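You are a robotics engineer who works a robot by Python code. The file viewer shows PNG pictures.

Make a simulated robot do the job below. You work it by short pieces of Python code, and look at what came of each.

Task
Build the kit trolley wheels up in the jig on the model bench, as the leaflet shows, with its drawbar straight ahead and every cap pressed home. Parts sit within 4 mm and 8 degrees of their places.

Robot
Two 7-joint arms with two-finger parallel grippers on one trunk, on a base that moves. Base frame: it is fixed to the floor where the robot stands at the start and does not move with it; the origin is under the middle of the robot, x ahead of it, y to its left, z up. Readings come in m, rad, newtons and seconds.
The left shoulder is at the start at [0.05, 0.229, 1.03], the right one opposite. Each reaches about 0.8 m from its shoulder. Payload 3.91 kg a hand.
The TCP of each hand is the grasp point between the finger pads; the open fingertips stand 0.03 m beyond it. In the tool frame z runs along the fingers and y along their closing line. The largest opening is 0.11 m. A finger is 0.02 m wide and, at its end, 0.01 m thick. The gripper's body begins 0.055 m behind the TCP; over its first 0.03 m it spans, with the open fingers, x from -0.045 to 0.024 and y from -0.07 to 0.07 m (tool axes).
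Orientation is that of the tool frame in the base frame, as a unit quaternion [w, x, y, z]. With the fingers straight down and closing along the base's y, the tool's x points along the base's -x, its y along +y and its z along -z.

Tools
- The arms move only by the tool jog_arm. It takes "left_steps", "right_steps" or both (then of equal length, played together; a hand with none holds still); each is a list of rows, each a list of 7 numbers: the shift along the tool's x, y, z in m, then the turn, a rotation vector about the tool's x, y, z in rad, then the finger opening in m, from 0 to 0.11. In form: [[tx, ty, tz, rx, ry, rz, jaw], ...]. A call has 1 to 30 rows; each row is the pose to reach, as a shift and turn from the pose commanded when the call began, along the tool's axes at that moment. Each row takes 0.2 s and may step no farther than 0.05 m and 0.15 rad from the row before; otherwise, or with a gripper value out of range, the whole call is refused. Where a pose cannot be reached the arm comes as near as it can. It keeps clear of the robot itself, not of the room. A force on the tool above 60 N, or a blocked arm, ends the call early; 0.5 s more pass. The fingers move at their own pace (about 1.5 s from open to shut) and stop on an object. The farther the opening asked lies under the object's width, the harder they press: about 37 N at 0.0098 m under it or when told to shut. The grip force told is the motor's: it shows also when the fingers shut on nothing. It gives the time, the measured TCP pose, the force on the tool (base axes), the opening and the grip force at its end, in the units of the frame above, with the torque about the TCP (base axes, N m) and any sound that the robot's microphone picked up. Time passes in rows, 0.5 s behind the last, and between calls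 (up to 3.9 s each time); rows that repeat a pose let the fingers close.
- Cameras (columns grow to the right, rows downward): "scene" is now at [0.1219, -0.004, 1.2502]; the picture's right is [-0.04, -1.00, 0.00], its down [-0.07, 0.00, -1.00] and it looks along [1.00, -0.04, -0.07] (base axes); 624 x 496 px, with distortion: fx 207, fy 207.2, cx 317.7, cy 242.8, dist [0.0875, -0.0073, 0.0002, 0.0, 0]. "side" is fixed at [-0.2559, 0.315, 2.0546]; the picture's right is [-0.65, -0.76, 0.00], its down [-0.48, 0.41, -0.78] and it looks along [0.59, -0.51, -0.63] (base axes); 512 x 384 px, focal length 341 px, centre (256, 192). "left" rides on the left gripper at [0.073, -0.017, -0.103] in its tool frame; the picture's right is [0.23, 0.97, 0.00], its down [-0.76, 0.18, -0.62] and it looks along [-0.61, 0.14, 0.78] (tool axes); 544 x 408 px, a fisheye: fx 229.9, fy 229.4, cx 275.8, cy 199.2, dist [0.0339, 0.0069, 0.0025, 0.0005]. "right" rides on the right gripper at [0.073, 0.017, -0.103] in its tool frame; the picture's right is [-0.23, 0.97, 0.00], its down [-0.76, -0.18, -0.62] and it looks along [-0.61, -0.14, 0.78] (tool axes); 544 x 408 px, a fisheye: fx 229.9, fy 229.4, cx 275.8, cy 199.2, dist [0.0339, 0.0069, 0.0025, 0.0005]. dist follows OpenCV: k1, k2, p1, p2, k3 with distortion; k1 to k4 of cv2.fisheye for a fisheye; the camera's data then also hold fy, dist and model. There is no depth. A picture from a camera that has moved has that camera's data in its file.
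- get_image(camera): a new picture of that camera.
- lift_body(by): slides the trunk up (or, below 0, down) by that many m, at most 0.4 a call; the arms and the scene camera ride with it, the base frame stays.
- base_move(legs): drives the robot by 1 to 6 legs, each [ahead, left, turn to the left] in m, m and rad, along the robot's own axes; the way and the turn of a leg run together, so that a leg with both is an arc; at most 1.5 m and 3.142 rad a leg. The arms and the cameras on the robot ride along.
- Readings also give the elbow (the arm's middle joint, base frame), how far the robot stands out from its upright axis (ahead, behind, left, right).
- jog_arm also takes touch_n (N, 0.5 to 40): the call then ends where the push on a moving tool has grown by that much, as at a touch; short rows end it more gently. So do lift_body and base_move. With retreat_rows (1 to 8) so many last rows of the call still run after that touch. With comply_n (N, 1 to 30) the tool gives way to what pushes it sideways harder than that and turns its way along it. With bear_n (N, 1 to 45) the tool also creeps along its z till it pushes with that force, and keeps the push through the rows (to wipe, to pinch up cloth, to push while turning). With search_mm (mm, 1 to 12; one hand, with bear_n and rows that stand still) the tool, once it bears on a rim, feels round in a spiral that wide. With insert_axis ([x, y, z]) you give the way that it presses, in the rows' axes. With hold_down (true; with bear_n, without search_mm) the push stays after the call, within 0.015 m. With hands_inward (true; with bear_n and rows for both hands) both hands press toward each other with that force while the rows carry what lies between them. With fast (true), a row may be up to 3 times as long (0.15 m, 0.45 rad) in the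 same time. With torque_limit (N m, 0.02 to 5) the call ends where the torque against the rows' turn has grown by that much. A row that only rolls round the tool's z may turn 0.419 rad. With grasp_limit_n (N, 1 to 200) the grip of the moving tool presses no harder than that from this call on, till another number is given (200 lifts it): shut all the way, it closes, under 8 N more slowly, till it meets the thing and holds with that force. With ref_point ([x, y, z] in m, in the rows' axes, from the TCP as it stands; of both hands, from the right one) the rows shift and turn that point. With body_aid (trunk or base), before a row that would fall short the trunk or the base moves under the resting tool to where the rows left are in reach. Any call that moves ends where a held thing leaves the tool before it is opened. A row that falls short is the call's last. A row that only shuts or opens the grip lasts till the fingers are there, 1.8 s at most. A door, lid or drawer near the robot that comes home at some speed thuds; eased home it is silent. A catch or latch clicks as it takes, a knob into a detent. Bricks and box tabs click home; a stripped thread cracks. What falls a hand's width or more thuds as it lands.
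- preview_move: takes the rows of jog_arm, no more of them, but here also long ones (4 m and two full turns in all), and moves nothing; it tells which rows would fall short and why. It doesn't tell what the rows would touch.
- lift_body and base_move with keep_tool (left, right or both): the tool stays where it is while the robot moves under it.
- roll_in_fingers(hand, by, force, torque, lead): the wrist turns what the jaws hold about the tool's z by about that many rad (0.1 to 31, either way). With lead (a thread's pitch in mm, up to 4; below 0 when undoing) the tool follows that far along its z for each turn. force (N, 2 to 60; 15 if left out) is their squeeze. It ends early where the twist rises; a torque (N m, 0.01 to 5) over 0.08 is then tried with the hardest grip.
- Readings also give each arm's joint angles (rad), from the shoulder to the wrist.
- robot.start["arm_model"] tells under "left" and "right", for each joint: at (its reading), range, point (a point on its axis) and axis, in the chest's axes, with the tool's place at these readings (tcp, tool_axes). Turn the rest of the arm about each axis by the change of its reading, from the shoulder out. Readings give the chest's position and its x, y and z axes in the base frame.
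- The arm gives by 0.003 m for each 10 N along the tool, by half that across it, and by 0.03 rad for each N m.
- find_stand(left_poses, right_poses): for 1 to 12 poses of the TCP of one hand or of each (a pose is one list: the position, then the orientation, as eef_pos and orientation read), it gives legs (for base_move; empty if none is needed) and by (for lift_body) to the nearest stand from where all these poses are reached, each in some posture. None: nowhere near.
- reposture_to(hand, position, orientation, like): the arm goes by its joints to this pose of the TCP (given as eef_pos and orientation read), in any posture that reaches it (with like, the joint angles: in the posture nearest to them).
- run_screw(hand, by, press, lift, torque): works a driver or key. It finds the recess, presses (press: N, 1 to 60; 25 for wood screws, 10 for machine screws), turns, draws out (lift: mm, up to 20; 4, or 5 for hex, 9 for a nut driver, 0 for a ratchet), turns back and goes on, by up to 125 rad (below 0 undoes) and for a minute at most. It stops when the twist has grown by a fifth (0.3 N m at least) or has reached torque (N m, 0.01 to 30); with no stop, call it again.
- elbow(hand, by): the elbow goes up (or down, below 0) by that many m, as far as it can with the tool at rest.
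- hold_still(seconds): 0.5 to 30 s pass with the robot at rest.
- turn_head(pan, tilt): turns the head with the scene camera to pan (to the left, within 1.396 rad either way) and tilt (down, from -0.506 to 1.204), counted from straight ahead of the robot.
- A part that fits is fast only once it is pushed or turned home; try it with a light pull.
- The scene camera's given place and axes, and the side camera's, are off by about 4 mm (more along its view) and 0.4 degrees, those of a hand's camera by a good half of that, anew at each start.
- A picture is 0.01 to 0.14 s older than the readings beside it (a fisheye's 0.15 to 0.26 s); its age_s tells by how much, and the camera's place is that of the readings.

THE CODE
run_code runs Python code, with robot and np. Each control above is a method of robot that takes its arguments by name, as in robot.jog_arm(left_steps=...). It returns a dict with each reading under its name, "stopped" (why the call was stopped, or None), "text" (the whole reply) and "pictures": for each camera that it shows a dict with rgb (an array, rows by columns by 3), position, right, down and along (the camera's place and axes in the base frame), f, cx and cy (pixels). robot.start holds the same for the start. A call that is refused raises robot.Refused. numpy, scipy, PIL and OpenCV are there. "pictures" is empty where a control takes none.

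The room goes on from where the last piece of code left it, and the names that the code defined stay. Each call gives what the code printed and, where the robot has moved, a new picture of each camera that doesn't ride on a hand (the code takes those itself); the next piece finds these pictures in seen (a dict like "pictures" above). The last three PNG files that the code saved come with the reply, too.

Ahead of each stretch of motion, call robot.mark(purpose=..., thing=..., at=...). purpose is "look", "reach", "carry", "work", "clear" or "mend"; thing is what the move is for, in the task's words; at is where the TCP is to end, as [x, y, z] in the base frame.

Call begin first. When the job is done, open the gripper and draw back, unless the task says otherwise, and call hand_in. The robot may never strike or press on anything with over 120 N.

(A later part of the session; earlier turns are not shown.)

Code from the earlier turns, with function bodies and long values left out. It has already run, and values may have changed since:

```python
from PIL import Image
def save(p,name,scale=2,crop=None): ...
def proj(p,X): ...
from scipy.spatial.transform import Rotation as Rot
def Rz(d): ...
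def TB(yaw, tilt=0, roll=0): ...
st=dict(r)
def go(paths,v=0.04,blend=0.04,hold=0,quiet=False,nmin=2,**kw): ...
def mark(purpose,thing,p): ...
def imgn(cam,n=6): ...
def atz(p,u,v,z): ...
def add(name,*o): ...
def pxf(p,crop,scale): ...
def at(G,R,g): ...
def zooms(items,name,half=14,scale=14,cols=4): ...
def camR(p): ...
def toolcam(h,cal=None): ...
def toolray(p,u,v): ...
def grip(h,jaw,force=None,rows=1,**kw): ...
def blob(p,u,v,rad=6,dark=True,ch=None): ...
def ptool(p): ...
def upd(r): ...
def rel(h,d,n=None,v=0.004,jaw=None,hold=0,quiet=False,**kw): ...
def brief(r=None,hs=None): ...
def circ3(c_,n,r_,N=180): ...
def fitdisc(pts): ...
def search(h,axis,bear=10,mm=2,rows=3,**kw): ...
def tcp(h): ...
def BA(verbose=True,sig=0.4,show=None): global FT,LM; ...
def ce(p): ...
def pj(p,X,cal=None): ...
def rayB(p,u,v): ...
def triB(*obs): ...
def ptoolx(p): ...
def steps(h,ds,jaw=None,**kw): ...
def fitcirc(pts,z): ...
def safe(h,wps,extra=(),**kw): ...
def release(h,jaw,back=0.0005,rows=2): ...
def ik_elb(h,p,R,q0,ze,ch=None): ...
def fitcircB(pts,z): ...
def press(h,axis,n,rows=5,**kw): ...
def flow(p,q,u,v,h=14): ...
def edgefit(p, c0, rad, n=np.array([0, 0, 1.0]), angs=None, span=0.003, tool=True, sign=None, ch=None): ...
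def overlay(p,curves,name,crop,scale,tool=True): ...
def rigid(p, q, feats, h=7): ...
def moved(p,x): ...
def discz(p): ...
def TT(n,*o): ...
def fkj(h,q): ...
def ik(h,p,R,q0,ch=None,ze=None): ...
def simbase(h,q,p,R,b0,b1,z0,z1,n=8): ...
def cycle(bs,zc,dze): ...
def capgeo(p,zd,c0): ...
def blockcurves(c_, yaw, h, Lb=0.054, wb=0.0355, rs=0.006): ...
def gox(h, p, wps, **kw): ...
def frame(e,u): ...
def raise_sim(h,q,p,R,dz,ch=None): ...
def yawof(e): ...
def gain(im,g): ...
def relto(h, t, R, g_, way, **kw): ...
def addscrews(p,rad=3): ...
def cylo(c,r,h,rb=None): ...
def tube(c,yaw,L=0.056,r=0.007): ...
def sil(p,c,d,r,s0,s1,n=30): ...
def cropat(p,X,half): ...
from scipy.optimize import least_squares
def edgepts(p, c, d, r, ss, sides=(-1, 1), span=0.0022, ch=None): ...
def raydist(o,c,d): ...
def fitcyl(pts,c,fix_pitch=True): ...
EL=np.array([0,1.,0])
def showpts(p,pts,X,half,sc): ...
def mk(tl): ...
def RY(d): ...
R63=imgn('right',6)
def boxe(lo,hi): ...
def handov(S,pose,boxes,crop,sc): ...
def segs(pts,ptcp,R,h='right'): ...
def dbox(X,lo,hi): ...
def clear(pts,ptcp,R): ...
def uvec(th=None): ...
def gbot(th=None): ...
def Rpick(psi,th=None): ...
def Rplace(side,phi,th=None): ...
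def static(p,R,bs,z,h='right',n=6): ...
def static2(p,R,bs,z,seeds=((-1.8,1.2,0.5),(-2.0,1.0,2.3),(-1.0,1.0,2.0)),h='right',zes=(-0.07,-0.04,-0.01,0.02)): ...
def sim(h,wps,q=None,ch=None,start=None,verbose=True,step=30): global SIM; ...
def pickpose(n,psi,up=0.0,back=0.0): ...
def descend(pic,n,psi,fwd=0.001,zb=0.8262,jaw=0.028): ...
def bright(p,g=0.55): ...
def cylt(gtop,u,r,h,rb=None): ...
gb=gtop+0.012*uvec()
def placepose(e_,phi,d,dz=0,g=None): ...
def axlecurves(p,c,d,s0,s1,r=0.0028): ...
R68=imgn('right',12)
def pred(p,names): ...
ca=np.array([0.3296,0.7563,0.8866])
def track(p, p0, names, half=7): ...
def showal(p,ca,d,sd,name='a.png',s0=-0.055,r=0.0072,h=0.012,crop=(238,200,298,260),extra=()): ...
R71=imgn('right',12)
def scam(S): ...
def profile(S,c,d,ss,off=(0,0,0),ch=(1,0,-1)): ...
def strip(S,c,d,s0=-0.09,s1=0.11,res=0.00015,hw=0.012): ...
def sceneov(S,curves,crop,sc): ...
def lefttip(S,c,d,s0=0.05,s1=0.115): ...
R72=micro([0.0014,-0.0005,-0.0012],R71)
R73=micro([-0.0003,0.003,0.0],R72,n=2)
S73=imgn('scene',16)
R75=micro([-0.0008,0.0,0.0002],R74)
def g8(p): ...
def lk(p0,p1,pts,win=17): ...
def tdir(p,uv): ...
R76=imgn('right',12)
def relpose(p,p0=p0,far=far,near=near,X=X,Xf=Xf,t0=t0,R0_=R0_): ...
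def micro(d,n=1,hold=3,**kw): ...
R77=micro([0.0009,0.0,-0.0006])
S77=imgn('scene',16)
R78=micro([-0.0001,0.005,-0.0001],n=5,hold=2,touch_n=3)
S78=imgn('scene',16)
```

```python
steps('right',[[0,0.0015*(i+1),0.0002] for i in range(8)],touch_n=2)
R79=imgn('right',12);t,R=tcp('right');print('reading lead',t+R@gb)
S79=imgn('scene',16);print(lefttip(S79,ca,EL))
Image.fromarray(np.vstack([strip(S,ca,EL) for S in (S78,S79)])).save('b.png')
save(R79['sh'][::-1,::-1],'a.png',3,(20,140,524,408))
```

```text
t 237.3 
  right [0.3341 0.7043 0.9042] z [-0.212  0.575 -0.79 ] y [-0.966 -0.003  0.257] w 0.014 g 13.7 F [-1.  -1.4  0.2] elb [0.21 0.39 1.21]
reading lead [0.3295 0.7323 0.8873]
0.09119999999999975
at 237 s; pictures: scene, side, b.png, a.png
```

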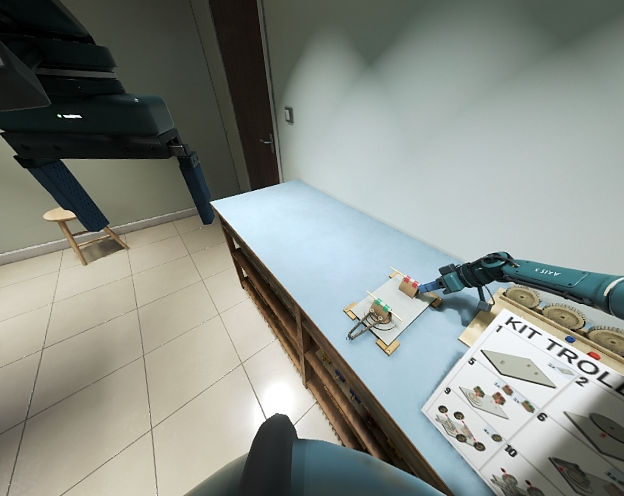

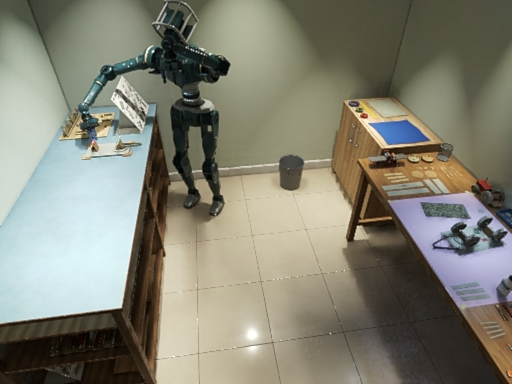

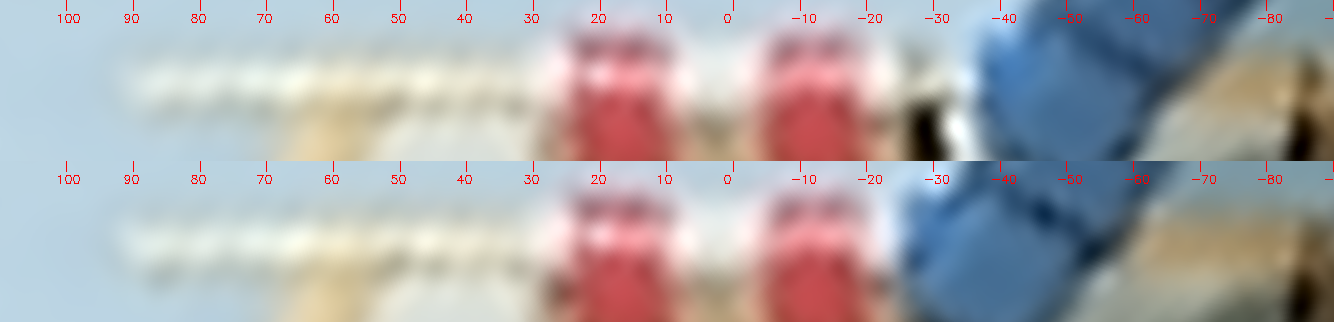

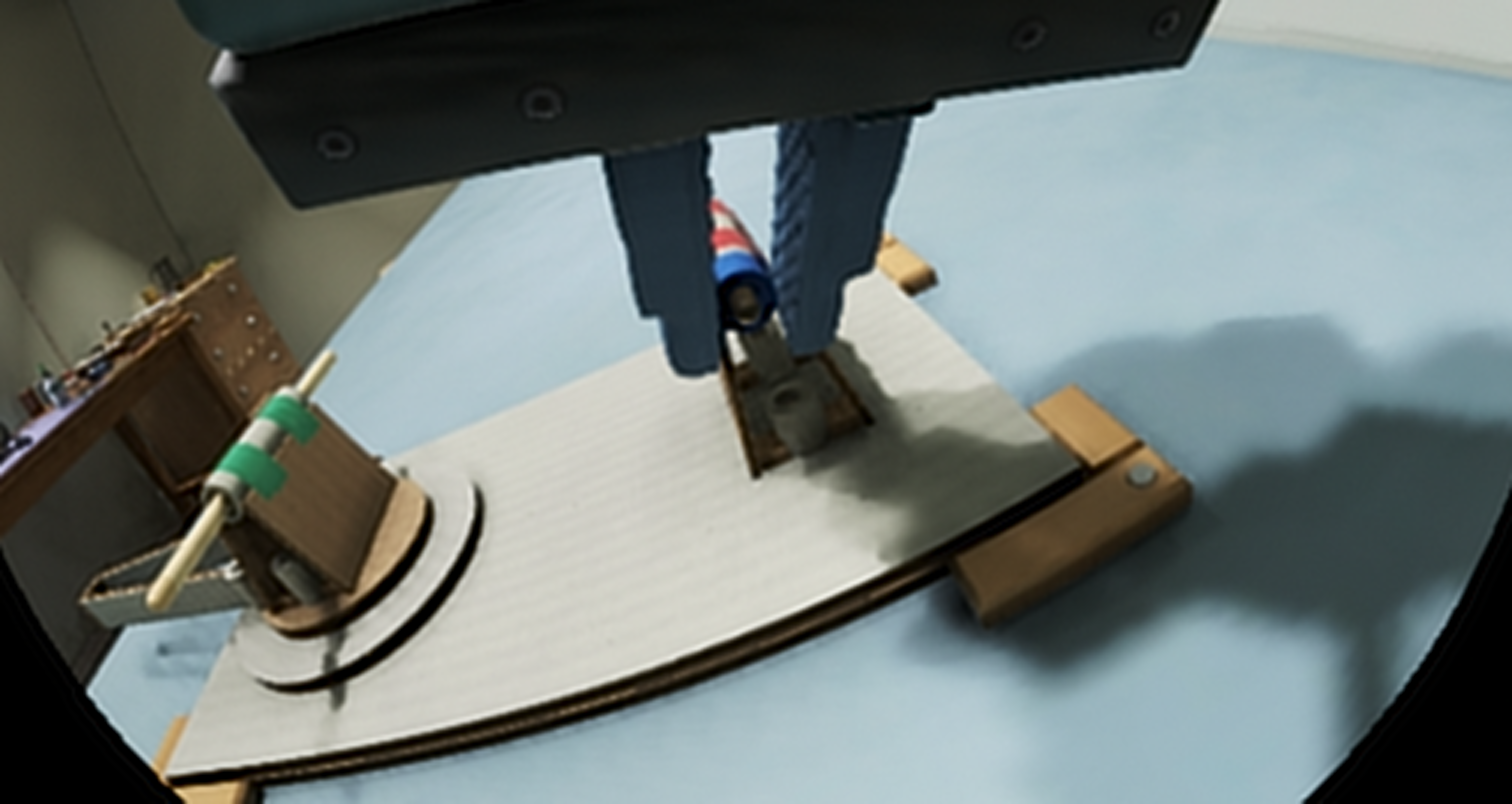

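```python
mark('clear','blue spacer',tcp('right')[0]+[0,-0.03,0.02])
steps('right',[[0,-0.0005,0]],jaw=0.028)
t,R=tcp('right')
for psi in (-55,-65,-75):
    ph,Rp=pickpose('b3',psi,0.022,0.012)
    w=[(t+[0,-0.02,0.008],R,0.030),(np.array([0.36,0.58,0.95]),TB(-262,10),0.030),(ph+[-0.005,0.05,0.045],Rpick(psi,42),0.030),(ph,Rp,0.030),(*pickpose('b3',psi),0.03)]
    q=sim('right',w)
    for phi in (50,58):
        pp,Rq=placepose('FR',phi,0.058)
        w2=[(w[-1][0]+[0,0.005,0.04],Rp,0),(np.array([0.38,0.47,0.96]),TB(-250,-10),0),(np.array([0.29,0.625,0.94]),Rplace(1,30,65),0),(pp,Rq,0),(*placepose('FR',phi,0),0)]
        q2=sim('right',w2,q=q,start=w[-1][:2])
```

```text
t 238.4 
  right [0.334  0.7049 0.9043] z [-0.213  0.573 -0.791] y [-0.966 -0.003  0.258] w 0.0286 g 0.2 F [ 0.2 -0.6  0.5] elb [0.21 0.4  1.21]
right err 0.0000 {'leaf': 0.026, 'wall': 0.182, 'back': 0.243, 'bench': 0.028, 'obj': 0.012} margin 0.28 dq 0.11 q4 1.02 q6 0.79 q [ 1.16  1.23 -2.29  1.15 -2.21  1.12  2.55] elb [0.21 0.34 1.22]
right err 0.0000 {'leaf': 0.014, 'wall': 0.172, 'back': 0.243, 'bench': 0.035, 'obj': 0.019} margin 0.28 dq 0.10 q4 1.18 q6 0.94 q [ 1.08  1.08 -1.83  1.22 -0.22  0.94  2.15] elb [0.21 0.39 1.2 ]
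right err 0.0000 {'leaf': 0.007, 'wall': 0.172, 'back': 0.243, 'bench': 0.035, 'obj': 0.019} margin 0.28 dq 0.10 q4 1.08 q6 1.07 q [ 1.03  1.02 -1.81  1.08 -0.12  1.1   2.15] elb [0.2  0.4  1.18]
right err 0.0000 {'leaf': 0.029, 'wall': 0.202, 'back': 0.227, 'bench': 0.028, 'obj': 0.012} margin 0.30 dq 0.11 q4 0.99 q6 0.79 q [ 1.13  1.15 -2.27  0.99 -2.    1.16  2.5 ] elb [0.21 0.37 1.21]
right err 0.0000 {'leaf': 0.014, 'wall': 0.174, 'back': 0.227, 'bench': 0.035, 'obj': 0.019} margin 0.29 dq 0.10 q4 1.02 q6 0.94 q [ 1.08  1.08 -1.83  1.22 -0.22  0.94  2.15] elb [0.21 0.39 1.2 ]
right err 0.0000 {'leaf': 0.007, 'wall': 0.174, 'back': 0.227, 'bench': 0.035, 'obj': 0.019} margin 0.29 dq 0.09 q4 1.02 q6 1.07 q [ 1.03  1.01 -1.82  1.08 -0.11  1.1   2.15] elb [0.2  0.4  1.18]
right err 0.0000 {'leaf': 0.022, 'wall': 0.209, 'back': 0.212, 'bench': 0.028, 'obj': 0.012} margin 0.32 dq 0.11 q4 0.77 q6 0.79 q [ 1.07  1.05 -2.24  0.77 -1.79  1.22  2.42] elb [0.2  0.39 1.19]
right err 0.0000 {'leaf': 0.015, 'wall': 0.175, 'back': 0.212, 'bench': 0.035, 'obj': 0.019} margin 0.31 dq 0.11 q4 0.81 q6 0.94 q [ 1.09  1.08 -1.84  1.22 -0.21  0.94  2.15] elb [0.21 0.39 1.2 ]
right err 0.0000 {'leaf': 0.008, 'wall': 0.175, 'back': 0.212, 'bench': 0.035, 'obj': 0.019} margin 0.31 dq 0.11 q4 0.81 q6 1.07 q [ 1.04  1.01 -1.83  1.08 -0.11  1.1   2.14] elb [0.2  0.4  1.18]
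at 238 s; pictures: scene, side
```

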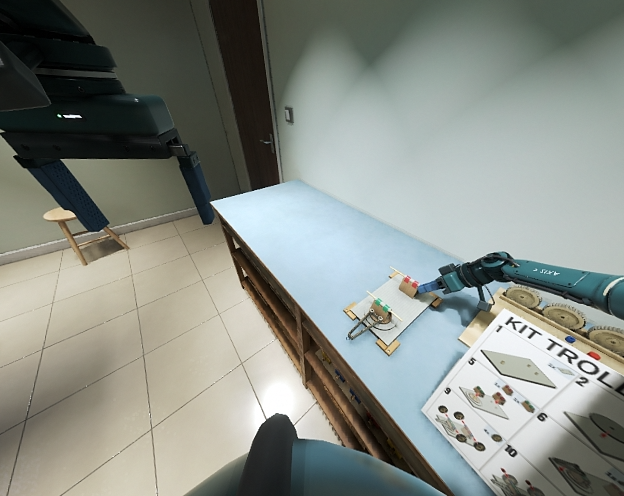

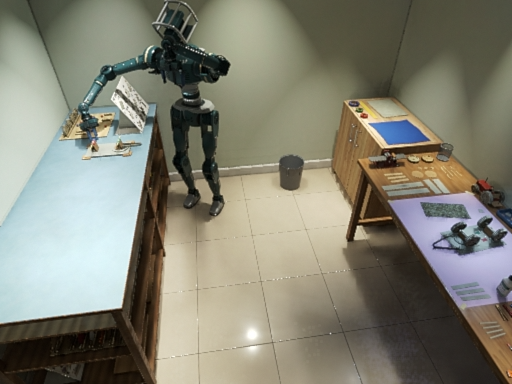

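```python
psi=-62
ph,Rp=pickpose('b3',psi,0.022,0.012)
w=[(t+[0,-0.02,0.008],R,0.030),(np.array([0.36,0.58,0.95]),TB(-262,10),0.030),(ph+[-0.005,0.05,0.045],Rpick(psi,42),0.030),(ph,Rp,0.030)]
mark('reach','blue spacer',pickpose('b3',psi)[0])
safe('right',w,v=0.04,blend=0.03,hold=2)
print(st['right_joint angles'])
R80=imgn('right',8);S80=imgn('scene',12)
save(R80['sh'][::-1,::-1],'a.png',3,(20,140,524,408))
Image.fromarray(np.vstack([strip(S,ca,EL) for S in (S79,S80)])).save('b.png')
pred(R80,['b3','red3','red4','w4','w3','red2'])
```

```text
right err 0.0000 {'leaf': 0.038, 'wall': 0.197, 'back': 0.237, 'bench': 0.05, 'obj': 0.034} margin 0.30 dq 0.12 q4 1.02 q6 0.79 q [ 1.23  1.23 -2.27  1.16 -2.12  1.23  2.52] elb [0.21 0.35 1.23]
t 242.4 
  right [0.419  0.3233 0.8753] z [ 0.381 -0.722 -0.578] y [-0.885 -0.465 -0.002] w 0.0302 g 0.0 F [-0.1 -0.1  0. ] elb [0.21 0.34 1.22]
[1.164, 1.251, -2.159, 1.161, -2.154, 1.257, 2.51]
b3 742 319
red3 795 415
red4 503 349
w4 1083 542
w3 1215 297
red2 1065 197
at 242 s; pictures: scene, side, a.png, b.png
```

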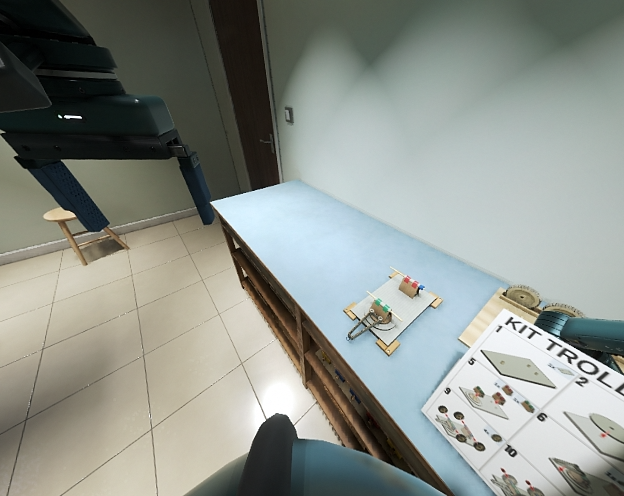

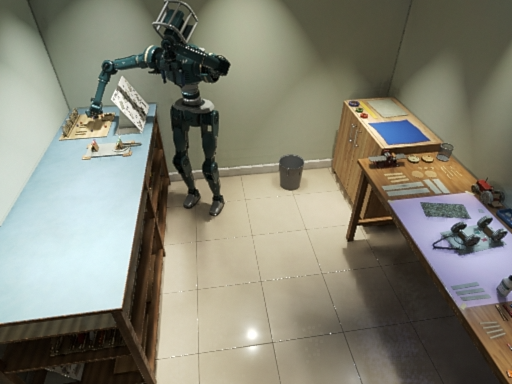

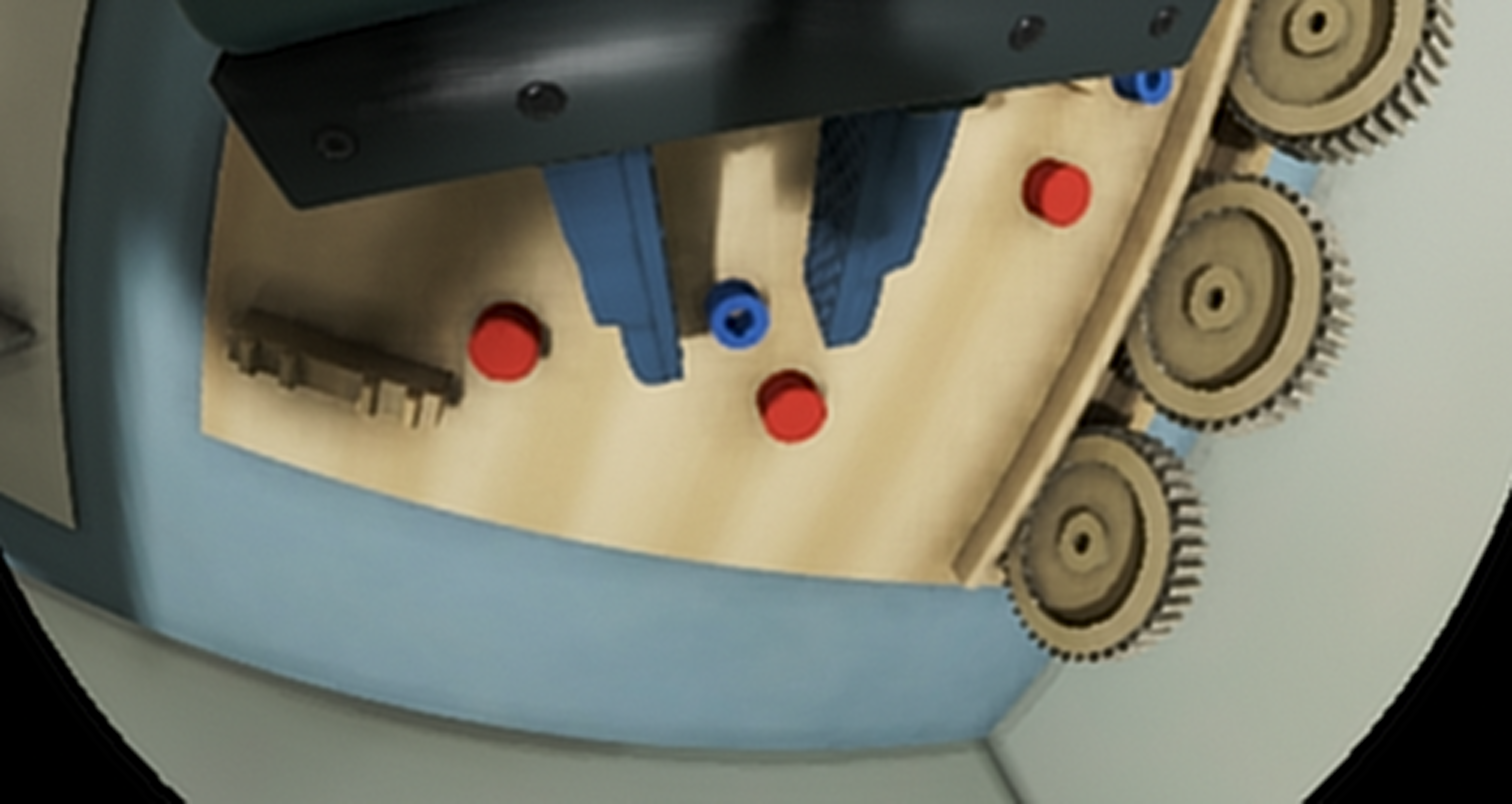

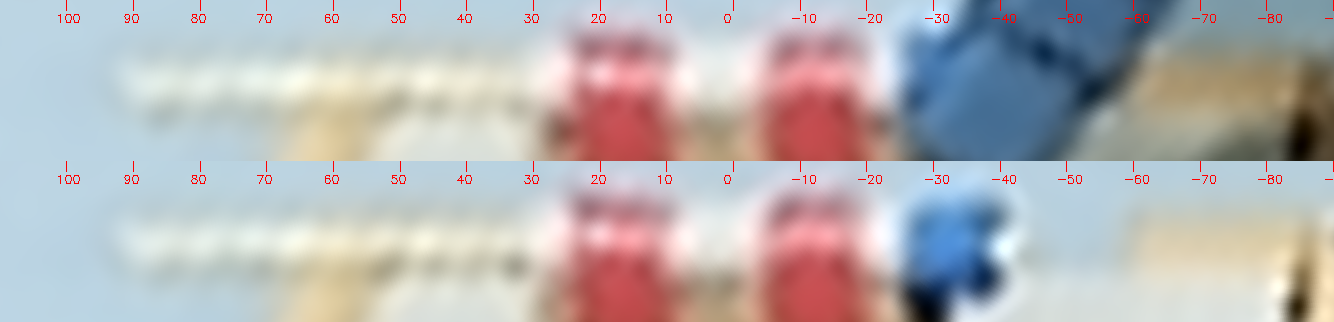

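```python
f=pxf(R80,(20,140),3)
add('b3',f(739,321));add('red3',f(793,414));add('red4',f(502,349));add('w4',f(1081,542));add('w3',f(1215,298));add('red2',f(1062,197));add('w2',f(1318,22))
BA(show=['b3','red3','red4','red2','w4'])
descend(R80,'b3',psi,fwd=0.0)
grip('right',0.0,force=15)
R81=imgn('right',12)
save(R81['sh'][::-1,::-1],'a.png',3,(20,140,524,408))
pred(R81,['b3','red3','red4','w4','w3','red2'])
```

```text
right [ 0.7  3.1 -2.7 -2.4  0.  -2.8] +- [0.2 0.3 0.3 1.1 0.8 0.8]
w4       [0.5612 0.2576 0.8661] [0.5 0.4 0.5] [0.2, 0.4, 0.2, 1.3, 0.1, 0.2, 0.2, 0.2]
red2     [0.514  0.354  0.8375] [0.4 0.3 0.5] [0.4, 0.1, 0.1, 0.2, 0.2, 0.2, 0.6, 0.6]
red3     [0.4602 0.2712 0.8374] [0.3 0.4 0.5] [0.3, 0.4, 0.3, 0.7, 0.4, 0.7, 0.4, 0.4]
b3       [0.4349 0.2956 0.8385] [0.3 0.4 0.5] [0.2, 0.4, 0.2, 0.4, 0.4, 0.6, 0.4, 0.5]
red4     [0.3795 0.2702 0.8374] [0.3 0.5 0.6] [0.4, 1.9, 0.7, 0.4, 0.3, 0.1]
t 244.2 
  right [0.4256 0.3122 0.8556] z [ 0.38  -0.723 -0.577] y [-0.885 -0.466  0.002] w 0.0283 g 0.0 F [-0.3  0.6  0.3] elb [0.21 0.35 1.21]
t 245.6 
  right [0.4257 0.3122 0.8556] z [ 0.38  -0.723 -0.577] y [-0.885 -0.466  0.002] w 0.0138 g 13.2 F [ 0.2  1.1 -0.3] elb [0.21 0.35 1.21]
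b3 744 303
red3 805 414
red4 471 336
w4 1122 553
w3 1271 279
red2 1107 167
at 246 s; pictures: scene, side, a.png
```

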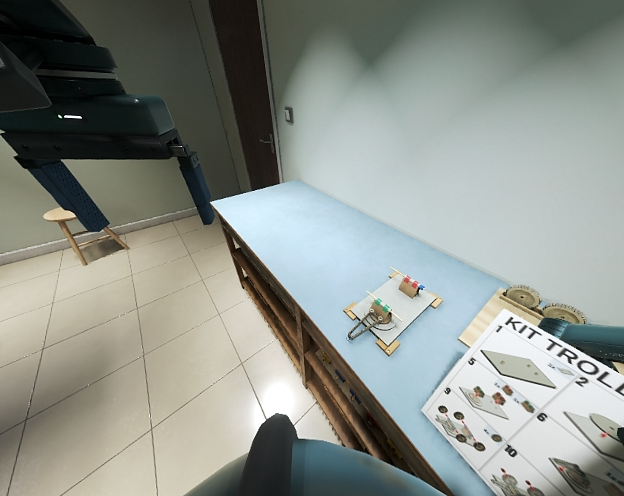

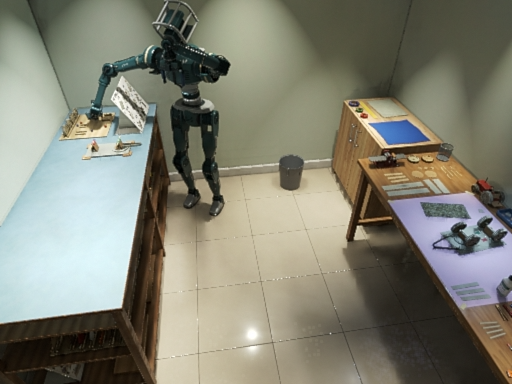

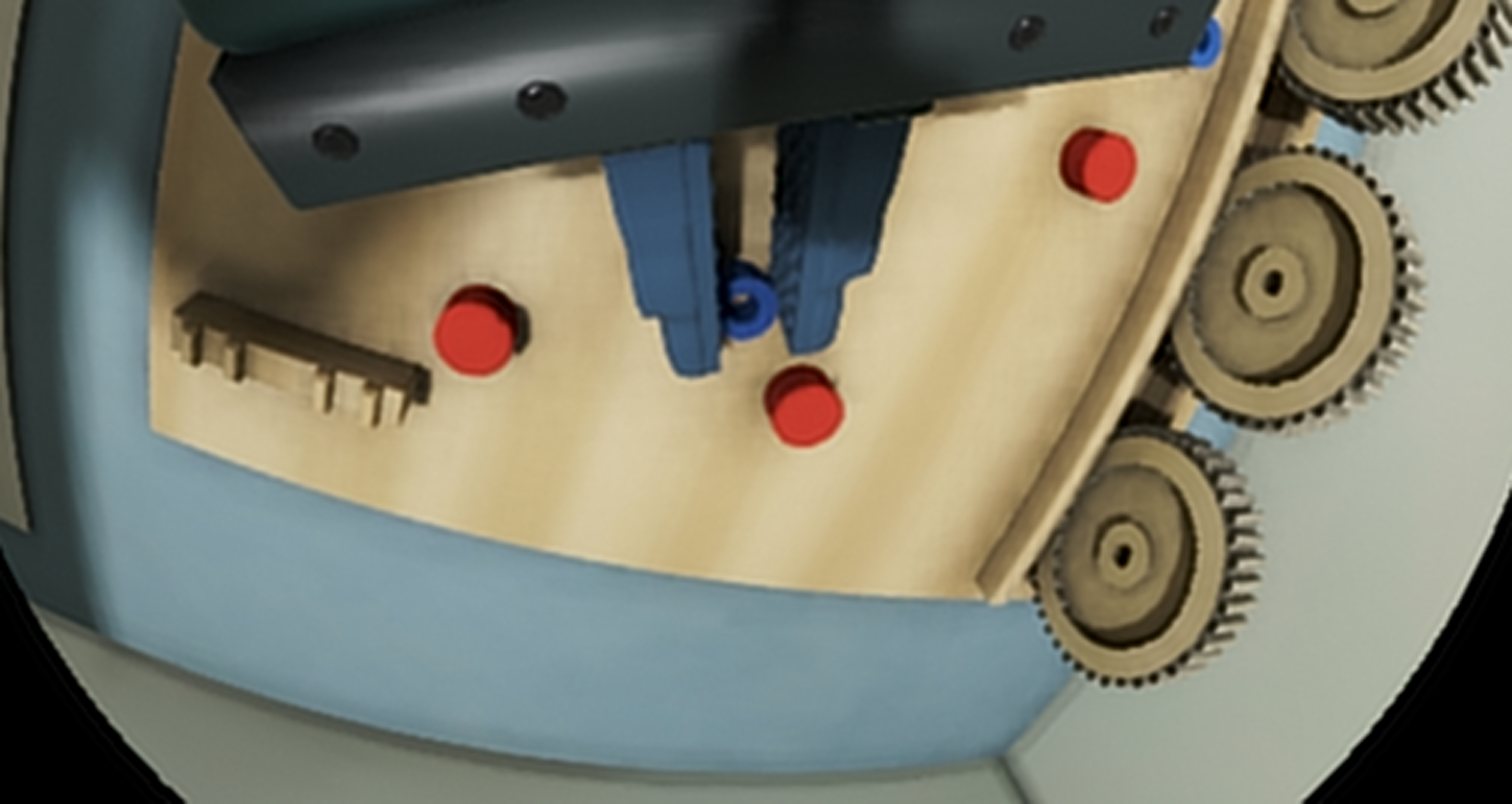

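```python
f=pxf(R81,(20,140),3)
add('red3',f(806,413));add('red4',f(474,337));add('w4',f(1123,556));add('w3',f(1274,283));add('red2',f(1107,168))
BA(show=['red3','red4','red2'])
t,R=ptoolx(R81);u=R.T@np.array([0,0,-1.]);gtop=R.T@(atz(*f(747,307),LM['b3'][2])-t);gb=gtop+0.012*u;print(u,gtop,gb,R.T@(LM['b3']-t))
overlay(bright(R81,0.7),cylt(gtop,u,0.0072,0.012,0.0037),'a.png',(238,208,298,268),14)
t,R=tcp('right')
for phi in (45,50):
  for dz in (0.03,0.045):
    pp,Rq=placepose('FR',phi,0.062);p1=pp+[0.035,0,0.02]
    w=[(t+[0,0.005,0.04],R,0),(np.array([0.39,0.47,0.96]),TB(-250,-10),0),(np.array([0.30,0.61,0.935]),Rplace(1,28,62),0),(p1,Rplace(1,phi-8),0)]
    q=sim('right',w);q=raise_sim('right',q,*w[-1][:2],dz)
    sim('right',[(*placepose('FR',phi,0.048),0),(*placepose('FR',phi,0),0)],q=q,start=w[-1][:2])
```

```text
right [ 0.6  3.1 -2.7 -2.4  0.2 -2.8] +- [0.2 0.3 0.3 1.  0.8 0.8]
red2     [0.514  0.354  0.8374] [0.3 0.3 0.5] [0.1, 0.1, 0.2, 0.2, 0.2, 0.6, 0.5, 0.5]
red3     [0.4602 0.2713 0.8374] [0.3 0.4 0.5] [0.5, 0.2, 0.7, 0.4, 0.7, 0.4, 0.3, 0.5]
red4     [0.3797 0.2701 0.8373] [0.3 0.4 0.6] [0.4, 1.9, 0.8, 0.4, 0.4, 0.1, 0.3]
[-0.8162 -0.0048  0.5777] [-0.0024 -0.0009  0.0252] [-0.0122 -0.001   0.0322] [-0.0029 -0.0008  0.0246]
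right err 0.0000 {'leaf': 0.032, 'wall': 0.178, 'back': 0.232, 'bench': 0.036, 'obj': 0.02} margin 0.41 dq 0.10 q4 1.07 q6 0.83 q [ 1.1   1.33 -1.78  1.44 -0.45  0.83  2.16] elb [0.2  0.32 1.23]
right err 0.0000 {'leaf': 0.025, 'wall': 0.235, 'back': 0.33, 'bench': 0.069, 'obj': 0.045} margin 0.19 dq 0.07 q4 1.31 q6 0.79 q [ 1.4   1.04 -2.3   1.31  0.05  0.82  1.96] elb [0.21 0.41 1.24]
right err 0.0000 {'leaf': 0.032, 'wall': 0.178, 'back': 0.232, 'bench': 0.036, 'obj': 0.02} margin 0.41 dq 0.10 q4 1.07 q6 0.83 q [ 1.1   1.33 -1.78  1.44 -0.45  0.83  2.16] elb [0.2  0.32 1.23]
right err 0.0000 {'leaf': 0.026, 'wall': 0.248, 'back': 0.33, 'bench': 0.069, 'obj': 0.045} margin 0.01 dq 0.07 q4 1.31 q6 0.78 q [ 1.48  1.   -2.44  1.31  0.18  0.83  1.88] elb [0.21 0.42 1.25]
right err 0.0000 {'leaf': 0.032, 'wall': 0.178, 'back': 0.232, 'bench': 0.036, 'obj': 0.02} margin 0.41 dq 0.10 q4 1.07 q6 0.92 q [ 1.08  1.29 -1.77  1.36 -0.37  0.92  2.14] elb [0.2  0.33 1.23]
right err 0.0000 {'leaf': 0.024, 'wall': 0.245, 'back': 0.319, 'bench': 0.062, 'obj': 0.044} margin 0.22 dq 0.06 q4 1.23 q6 0.89 q [ 1.35  1.01 -2.28  1.23  0.11  0.93  1.96] elb [0.21 0.42 1.23]
right err 0.0000 {'leaf': 0.032, 'wall': 0.178, 'back': 0.232, 'bench': 0.036, 'obj': 0.02} margin 0.41 dq 0.10 q4 1.07 q6 0.92 q [ 1.08  1.29 -1.77  1.36 -0.37  0.92  2.14] elb [0.2  0.33 1.23]
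right err 0.0000 {'leaf': 0.026, 'wall': 0.261, 'back': 0.319, 'bench': 0.062, 'obj': 0.044} margin 0.01 dq 0.06 q4 1.23 q6 0.89 q [ 1.44  0.96 -2.45  1.23  0.26  0.94  1.88] elb [0.21 0.43 1.24]
at 246 s; pictures: a.png
```

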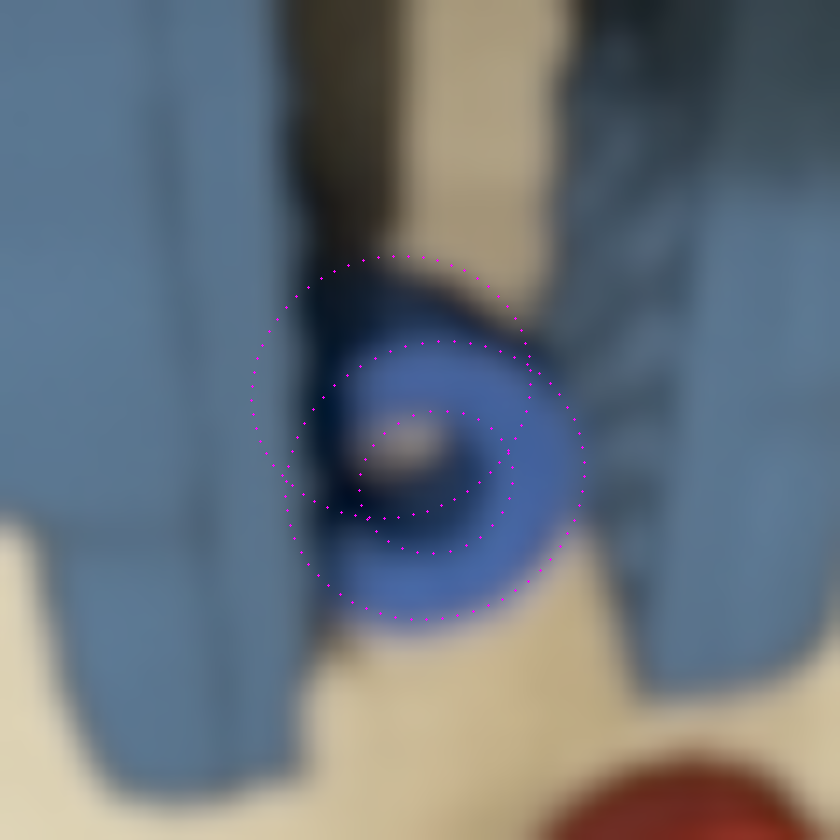

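```python
gtop=np.array([-0.0023,-0.0003,0.0253]);gb=gtop+0.012*uvec();phi=46
pp,Rq=placepose('FR',phi,0.062);p1=pp+[0.030,0,0.012]
w=[(t+[0,0.005,0.04],R,0),(np.array([0.39,0.47,0.96]),TB(-250,-10),0),(np.array([0.30,0.61,0.935]),Rplace(1,28,62),0),(p1,Rplace(1,phi-4),0)]
sim('right',w);assert SIM['leaf']>0.022
mark('carry','blue spacer',placepose('FR',phi,0)[0])
go({'right':w},v=0.04,blend=0.03)
r=upd(robot.elbow(hand='right',by=0.03));brief(r);print(st['right_joint angles'])
R82=imgn('right',12)
save(R82['sh'][::-1,::-1],'a.png',3,(20,140,524,408))
pred(R82,['sFR','sFL','sBR','sBL','pFR2'])
```

```text
right err 0.0000 {'leaf': 0.032, 'wall': 0.178, 'back': 0.232, 'bench': 0.036, 'obj': 0.02} margin 0.41 dq 0.10 q4 1.07 q6 0.90 q [ 1.06  1.28 -1.77  1.36 -0.36  0.9   2.12] elb [0.2  0.33 1.22]
t 250.0 
  right [0.2113 0.6398 0.9091] z [-0.551  0.568 -0.612] y [-0.743  0.002  0.67 ] w 0.0138 g 13.8 F [ 0.  -0.6  0.4] elb [0.2  0.33 1.22]
t 251.4 
  right [0.2115 0.6394 0.9094] z [-0.55   0.567 -0.614] y [-0.744  0.002  0.668] w 0.0138 g 13.5 F [ 0.4 -0.   0.2] elb [0.21 0.35 1.25]
[1.407, 1.234, -2.243, 1.368, -0.138, 0.873, 1.988]
sFR 693 617
sFL 653 370
sBR 1272 -74
sBL 1008 -53
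pFR2 702 577
at 251 s; pictures: scene, side, a.png
```

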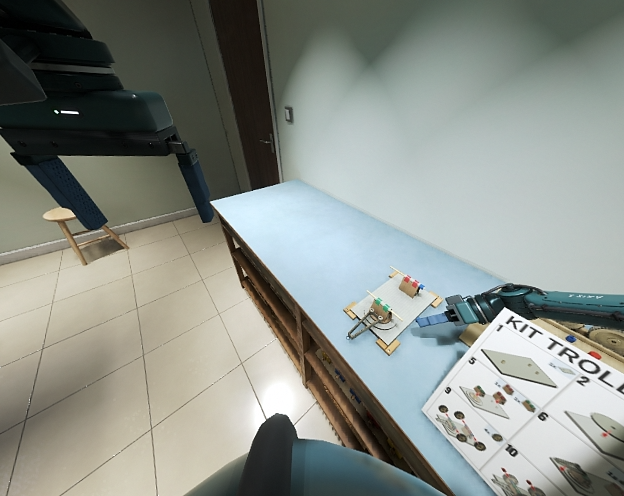

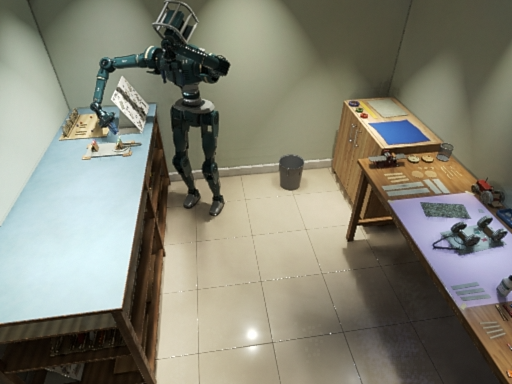

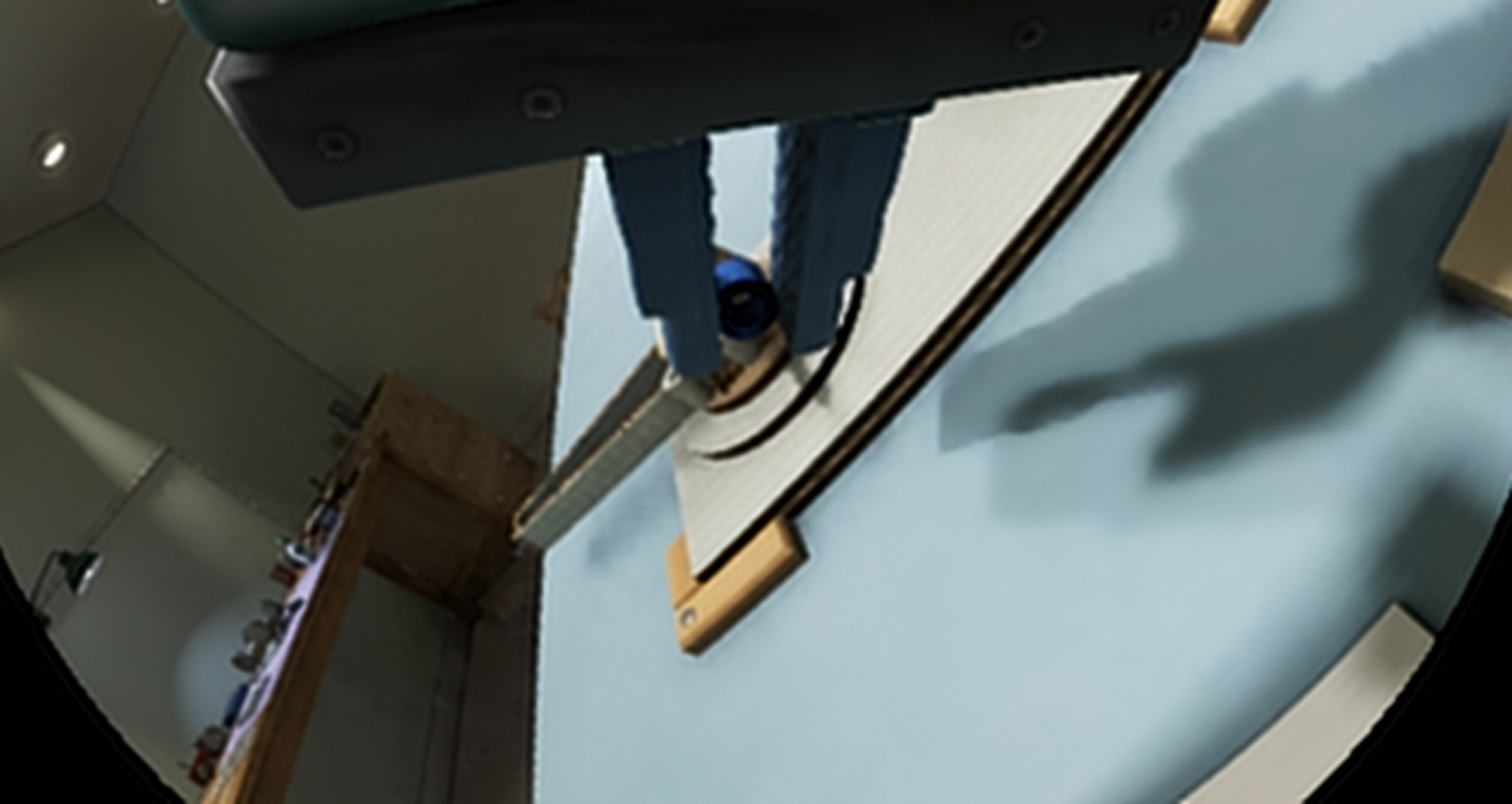

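```python
f=pxf(R82,(20,140),3);add('sFR',f(687,618))
f9=pxf(R79,(20,140),3);add('sBR',f9(1141,476))
BA(show=['sFR'])
cf=np.array([0.1692,0.7575,0.8866]);df=np.array([0.02,1,0])
ims=[overlay(p,axlecurves(p,cf,df,-0.0672,-0.028)+axlecurves(p,cf,df,0.0672,0.028),None,cropat(p,cf-0.045*df,25),12,tool=False) for p in (R63,R68,R77)]
Image.fromarray(np.hstack(ims)).save('a.png')
t,R=ptoolx(R82);print(t+R@gb, R@uvec())
```

```text
right [ 0.6  3.1 -2.8 -2.4  0.1 -2.8] +- [0.2 0.3 0.3 1.  0.8 0.8]
sFR      [0.0984 0.6734 0.8273] [0.3 0.2 0.4] [0.1, 0.4, 0.4, 0.3, 0.3, 0.4, 0.2, 0.2]
[0.1991 0.6674 0.894 ] [-0.0026  1.     -0.0079]
at 251 s; pictures: a.png
```

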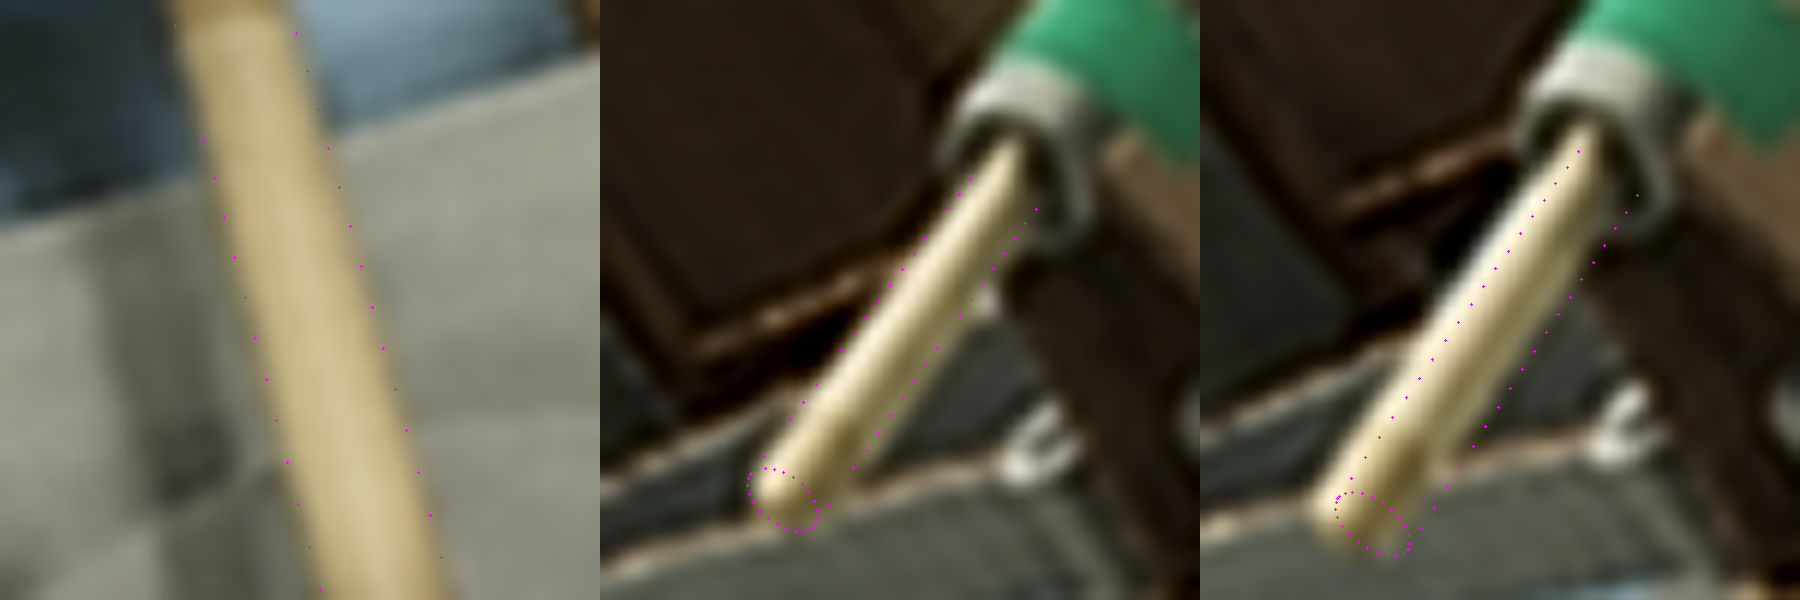

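```python
tipF=np.array([0.1679,0.6910,0.8866]);dF=np.array([0.02,1,0])/np.hypot(1,0.02)
Rq=Rz(-1.1)@Rplace(1,phi)
def viewoff(R,y=0.002,dn=0.005): return R@np.array([0,y,0])+R@np.cross([0,1,0],uvec())*dn
print(viewoff(Rq))
L=tipF-0.011*dF+viewoff(Rq)
w=[(at(L+[0.006,-0.004,0.003],Rq,gb),Rq,0),(at(L,Rq,gb),Rq,0)]
sim('right',w+[(at(tipF+0.042*dF,Rq,gb),Rq,0)]);assert SIM['leaf']>0.02
gox('right',R82,w,v=0.015,blend=0.01,hold=3)
R83=imgn('right',12)
save(R83['sh'][::-1,::-1],'a.png',3,(20,140,524,408))
overlay(bright(R83,0.8),[],'b.png',(238,200,298,260),14)
```

```text
[-0.005   0.0001 -0.002 ]
right err 0.0000 {'leaf': 0.021, 'wall': 0.238, 'back': 0.326, 'bench': 0.067, 'obj': 0.043} margin 0.33 dq 0.06 q4 1.31 q6 0.81 q [ 1.34  1.07 -2.19  1.31 -0.02  0.82  2.03] elb [0.21 0.4  1.23]
t 253.1 
  right [0.174  0.6522 0.8979] z [-0.578  0.585 -0.569] y [-0.697  0.009  0.717] w 0.0138 g 13.9 F [ 0.  -0.2 -0.3] elb [0.21 0.36 1.23]
at 253 s; pictures: scene, side, a.png, b.png
```

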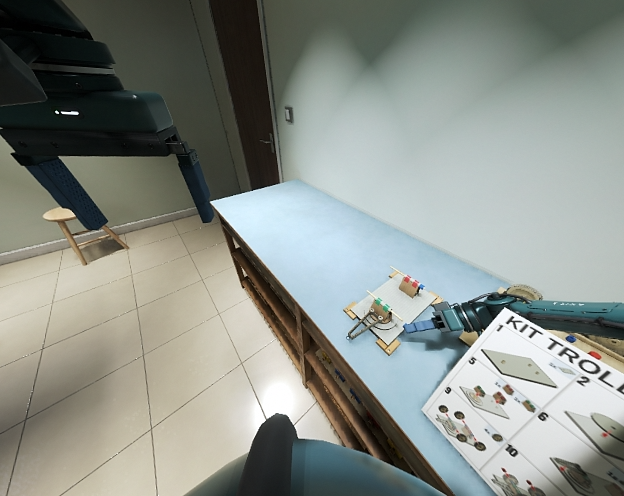

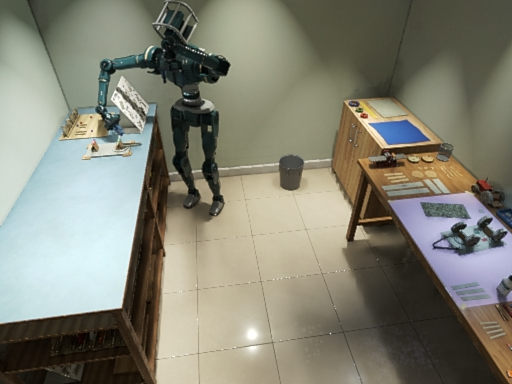

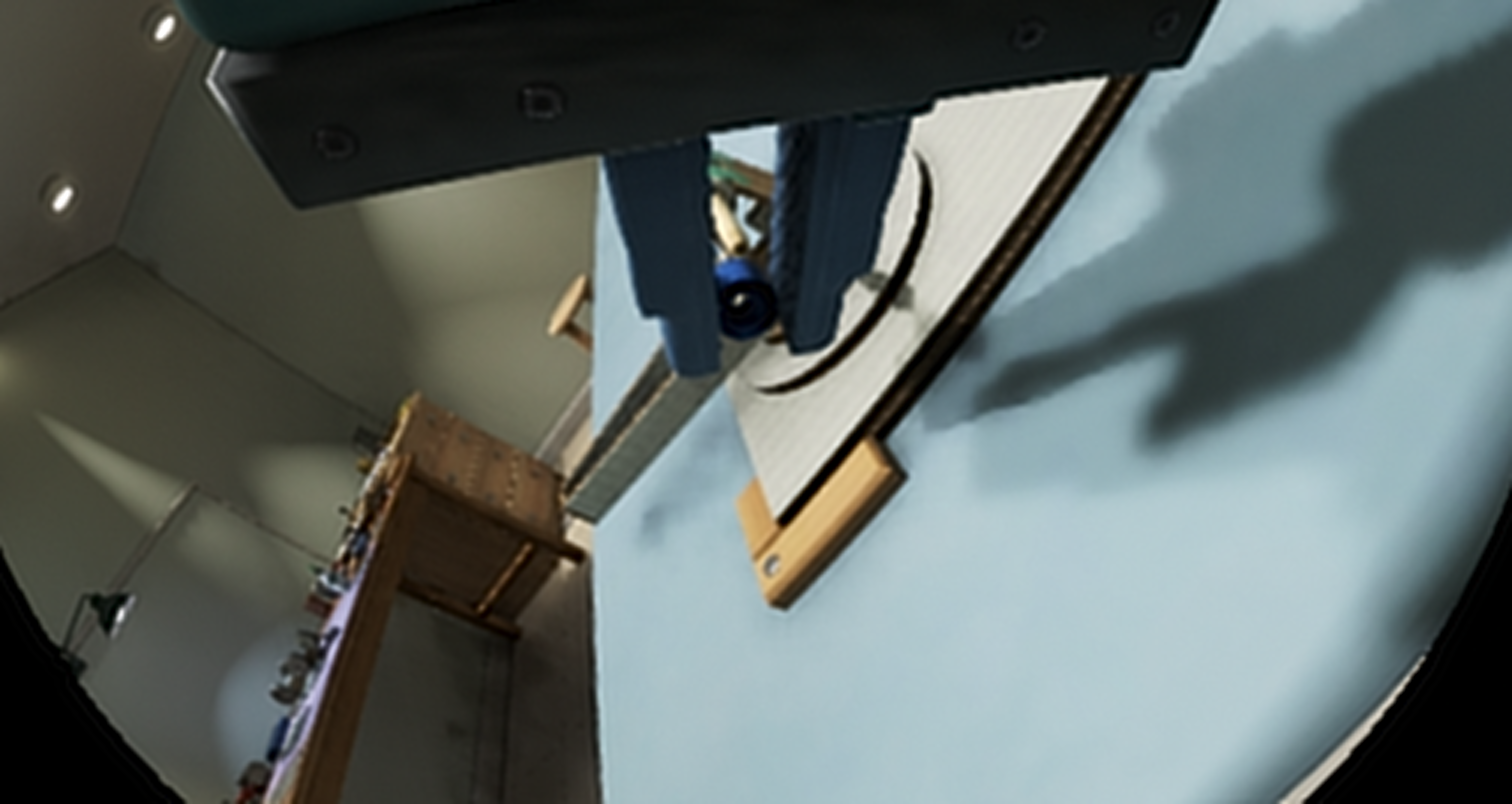

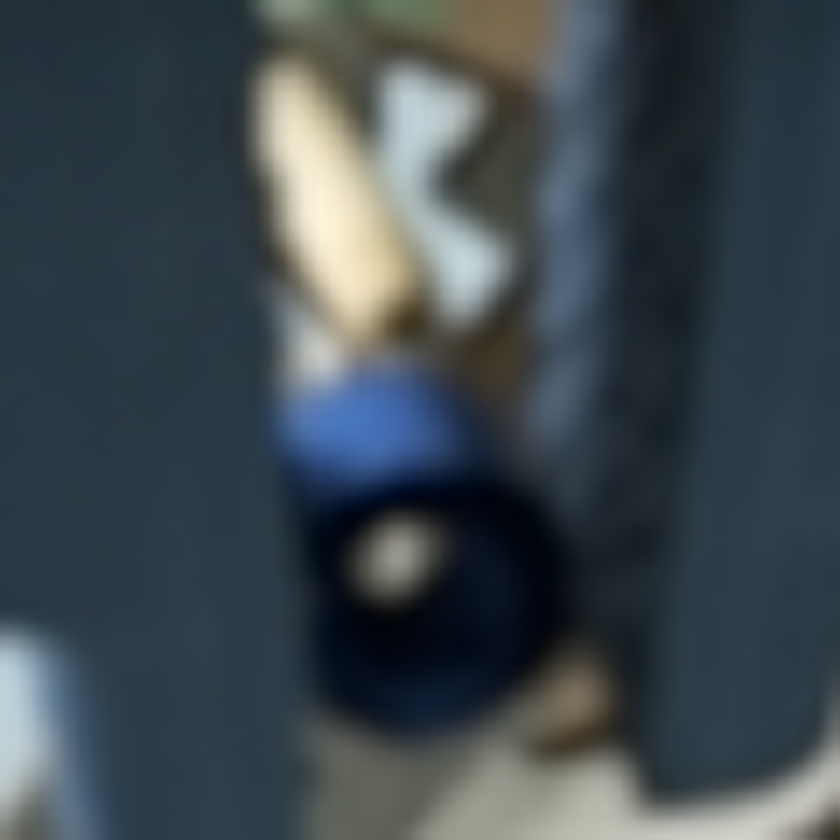

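```python
f=pxf(R83,(20,140),3);add('sFR',f(771,566))
BA(show=['sFR'])
def showtip(p,tip,d,name='a.png',r=0.0072,h=0.012,crop=(238,195,298,255),L=0.039,rb=0.0037,g=0.8):
    t,R=ptoolx(p);print('lead',t+R@gb,'axis',R@uvec(),'reading',p['tcp'][0]+p['tcp'][1]@gb)
    cur=[t+X@R.T for X in cylt(gtop,uvec(),r,h,rb)]+sil(p,tip,d,0.0028,0.002,L,25)+[circ3(tip,d,0.0015,14),circ3(tip+0.002*d,d,0.0028,24)]
    Image.fromarray(np.hstack([overlay(bright(p,g),[],None,crop,14),overlay(bright(p,g),cur,None,crop,14,tool=False)])).save(name)
showtip(R83,tipF,dF)
```

```text
right [ 0.6  3.1 -2.8 -2.4  0.1 -2.8] +- [0.2 0.3 0.3 1.  0.8 0.8]
sFR      [0.0984 0.6734 0.8272] [0.3 0.2 0.4] [0.4, 0.4, 0.3, 0.3, 0.4, 0.2, 0.2, 0.1]
lead [0.1606 0.6811 0.8839] axis [0.0156 0.9999 0.0035] reading [0.1608 0.6809 0.8842]
at 253 s; pictures: a.png
```

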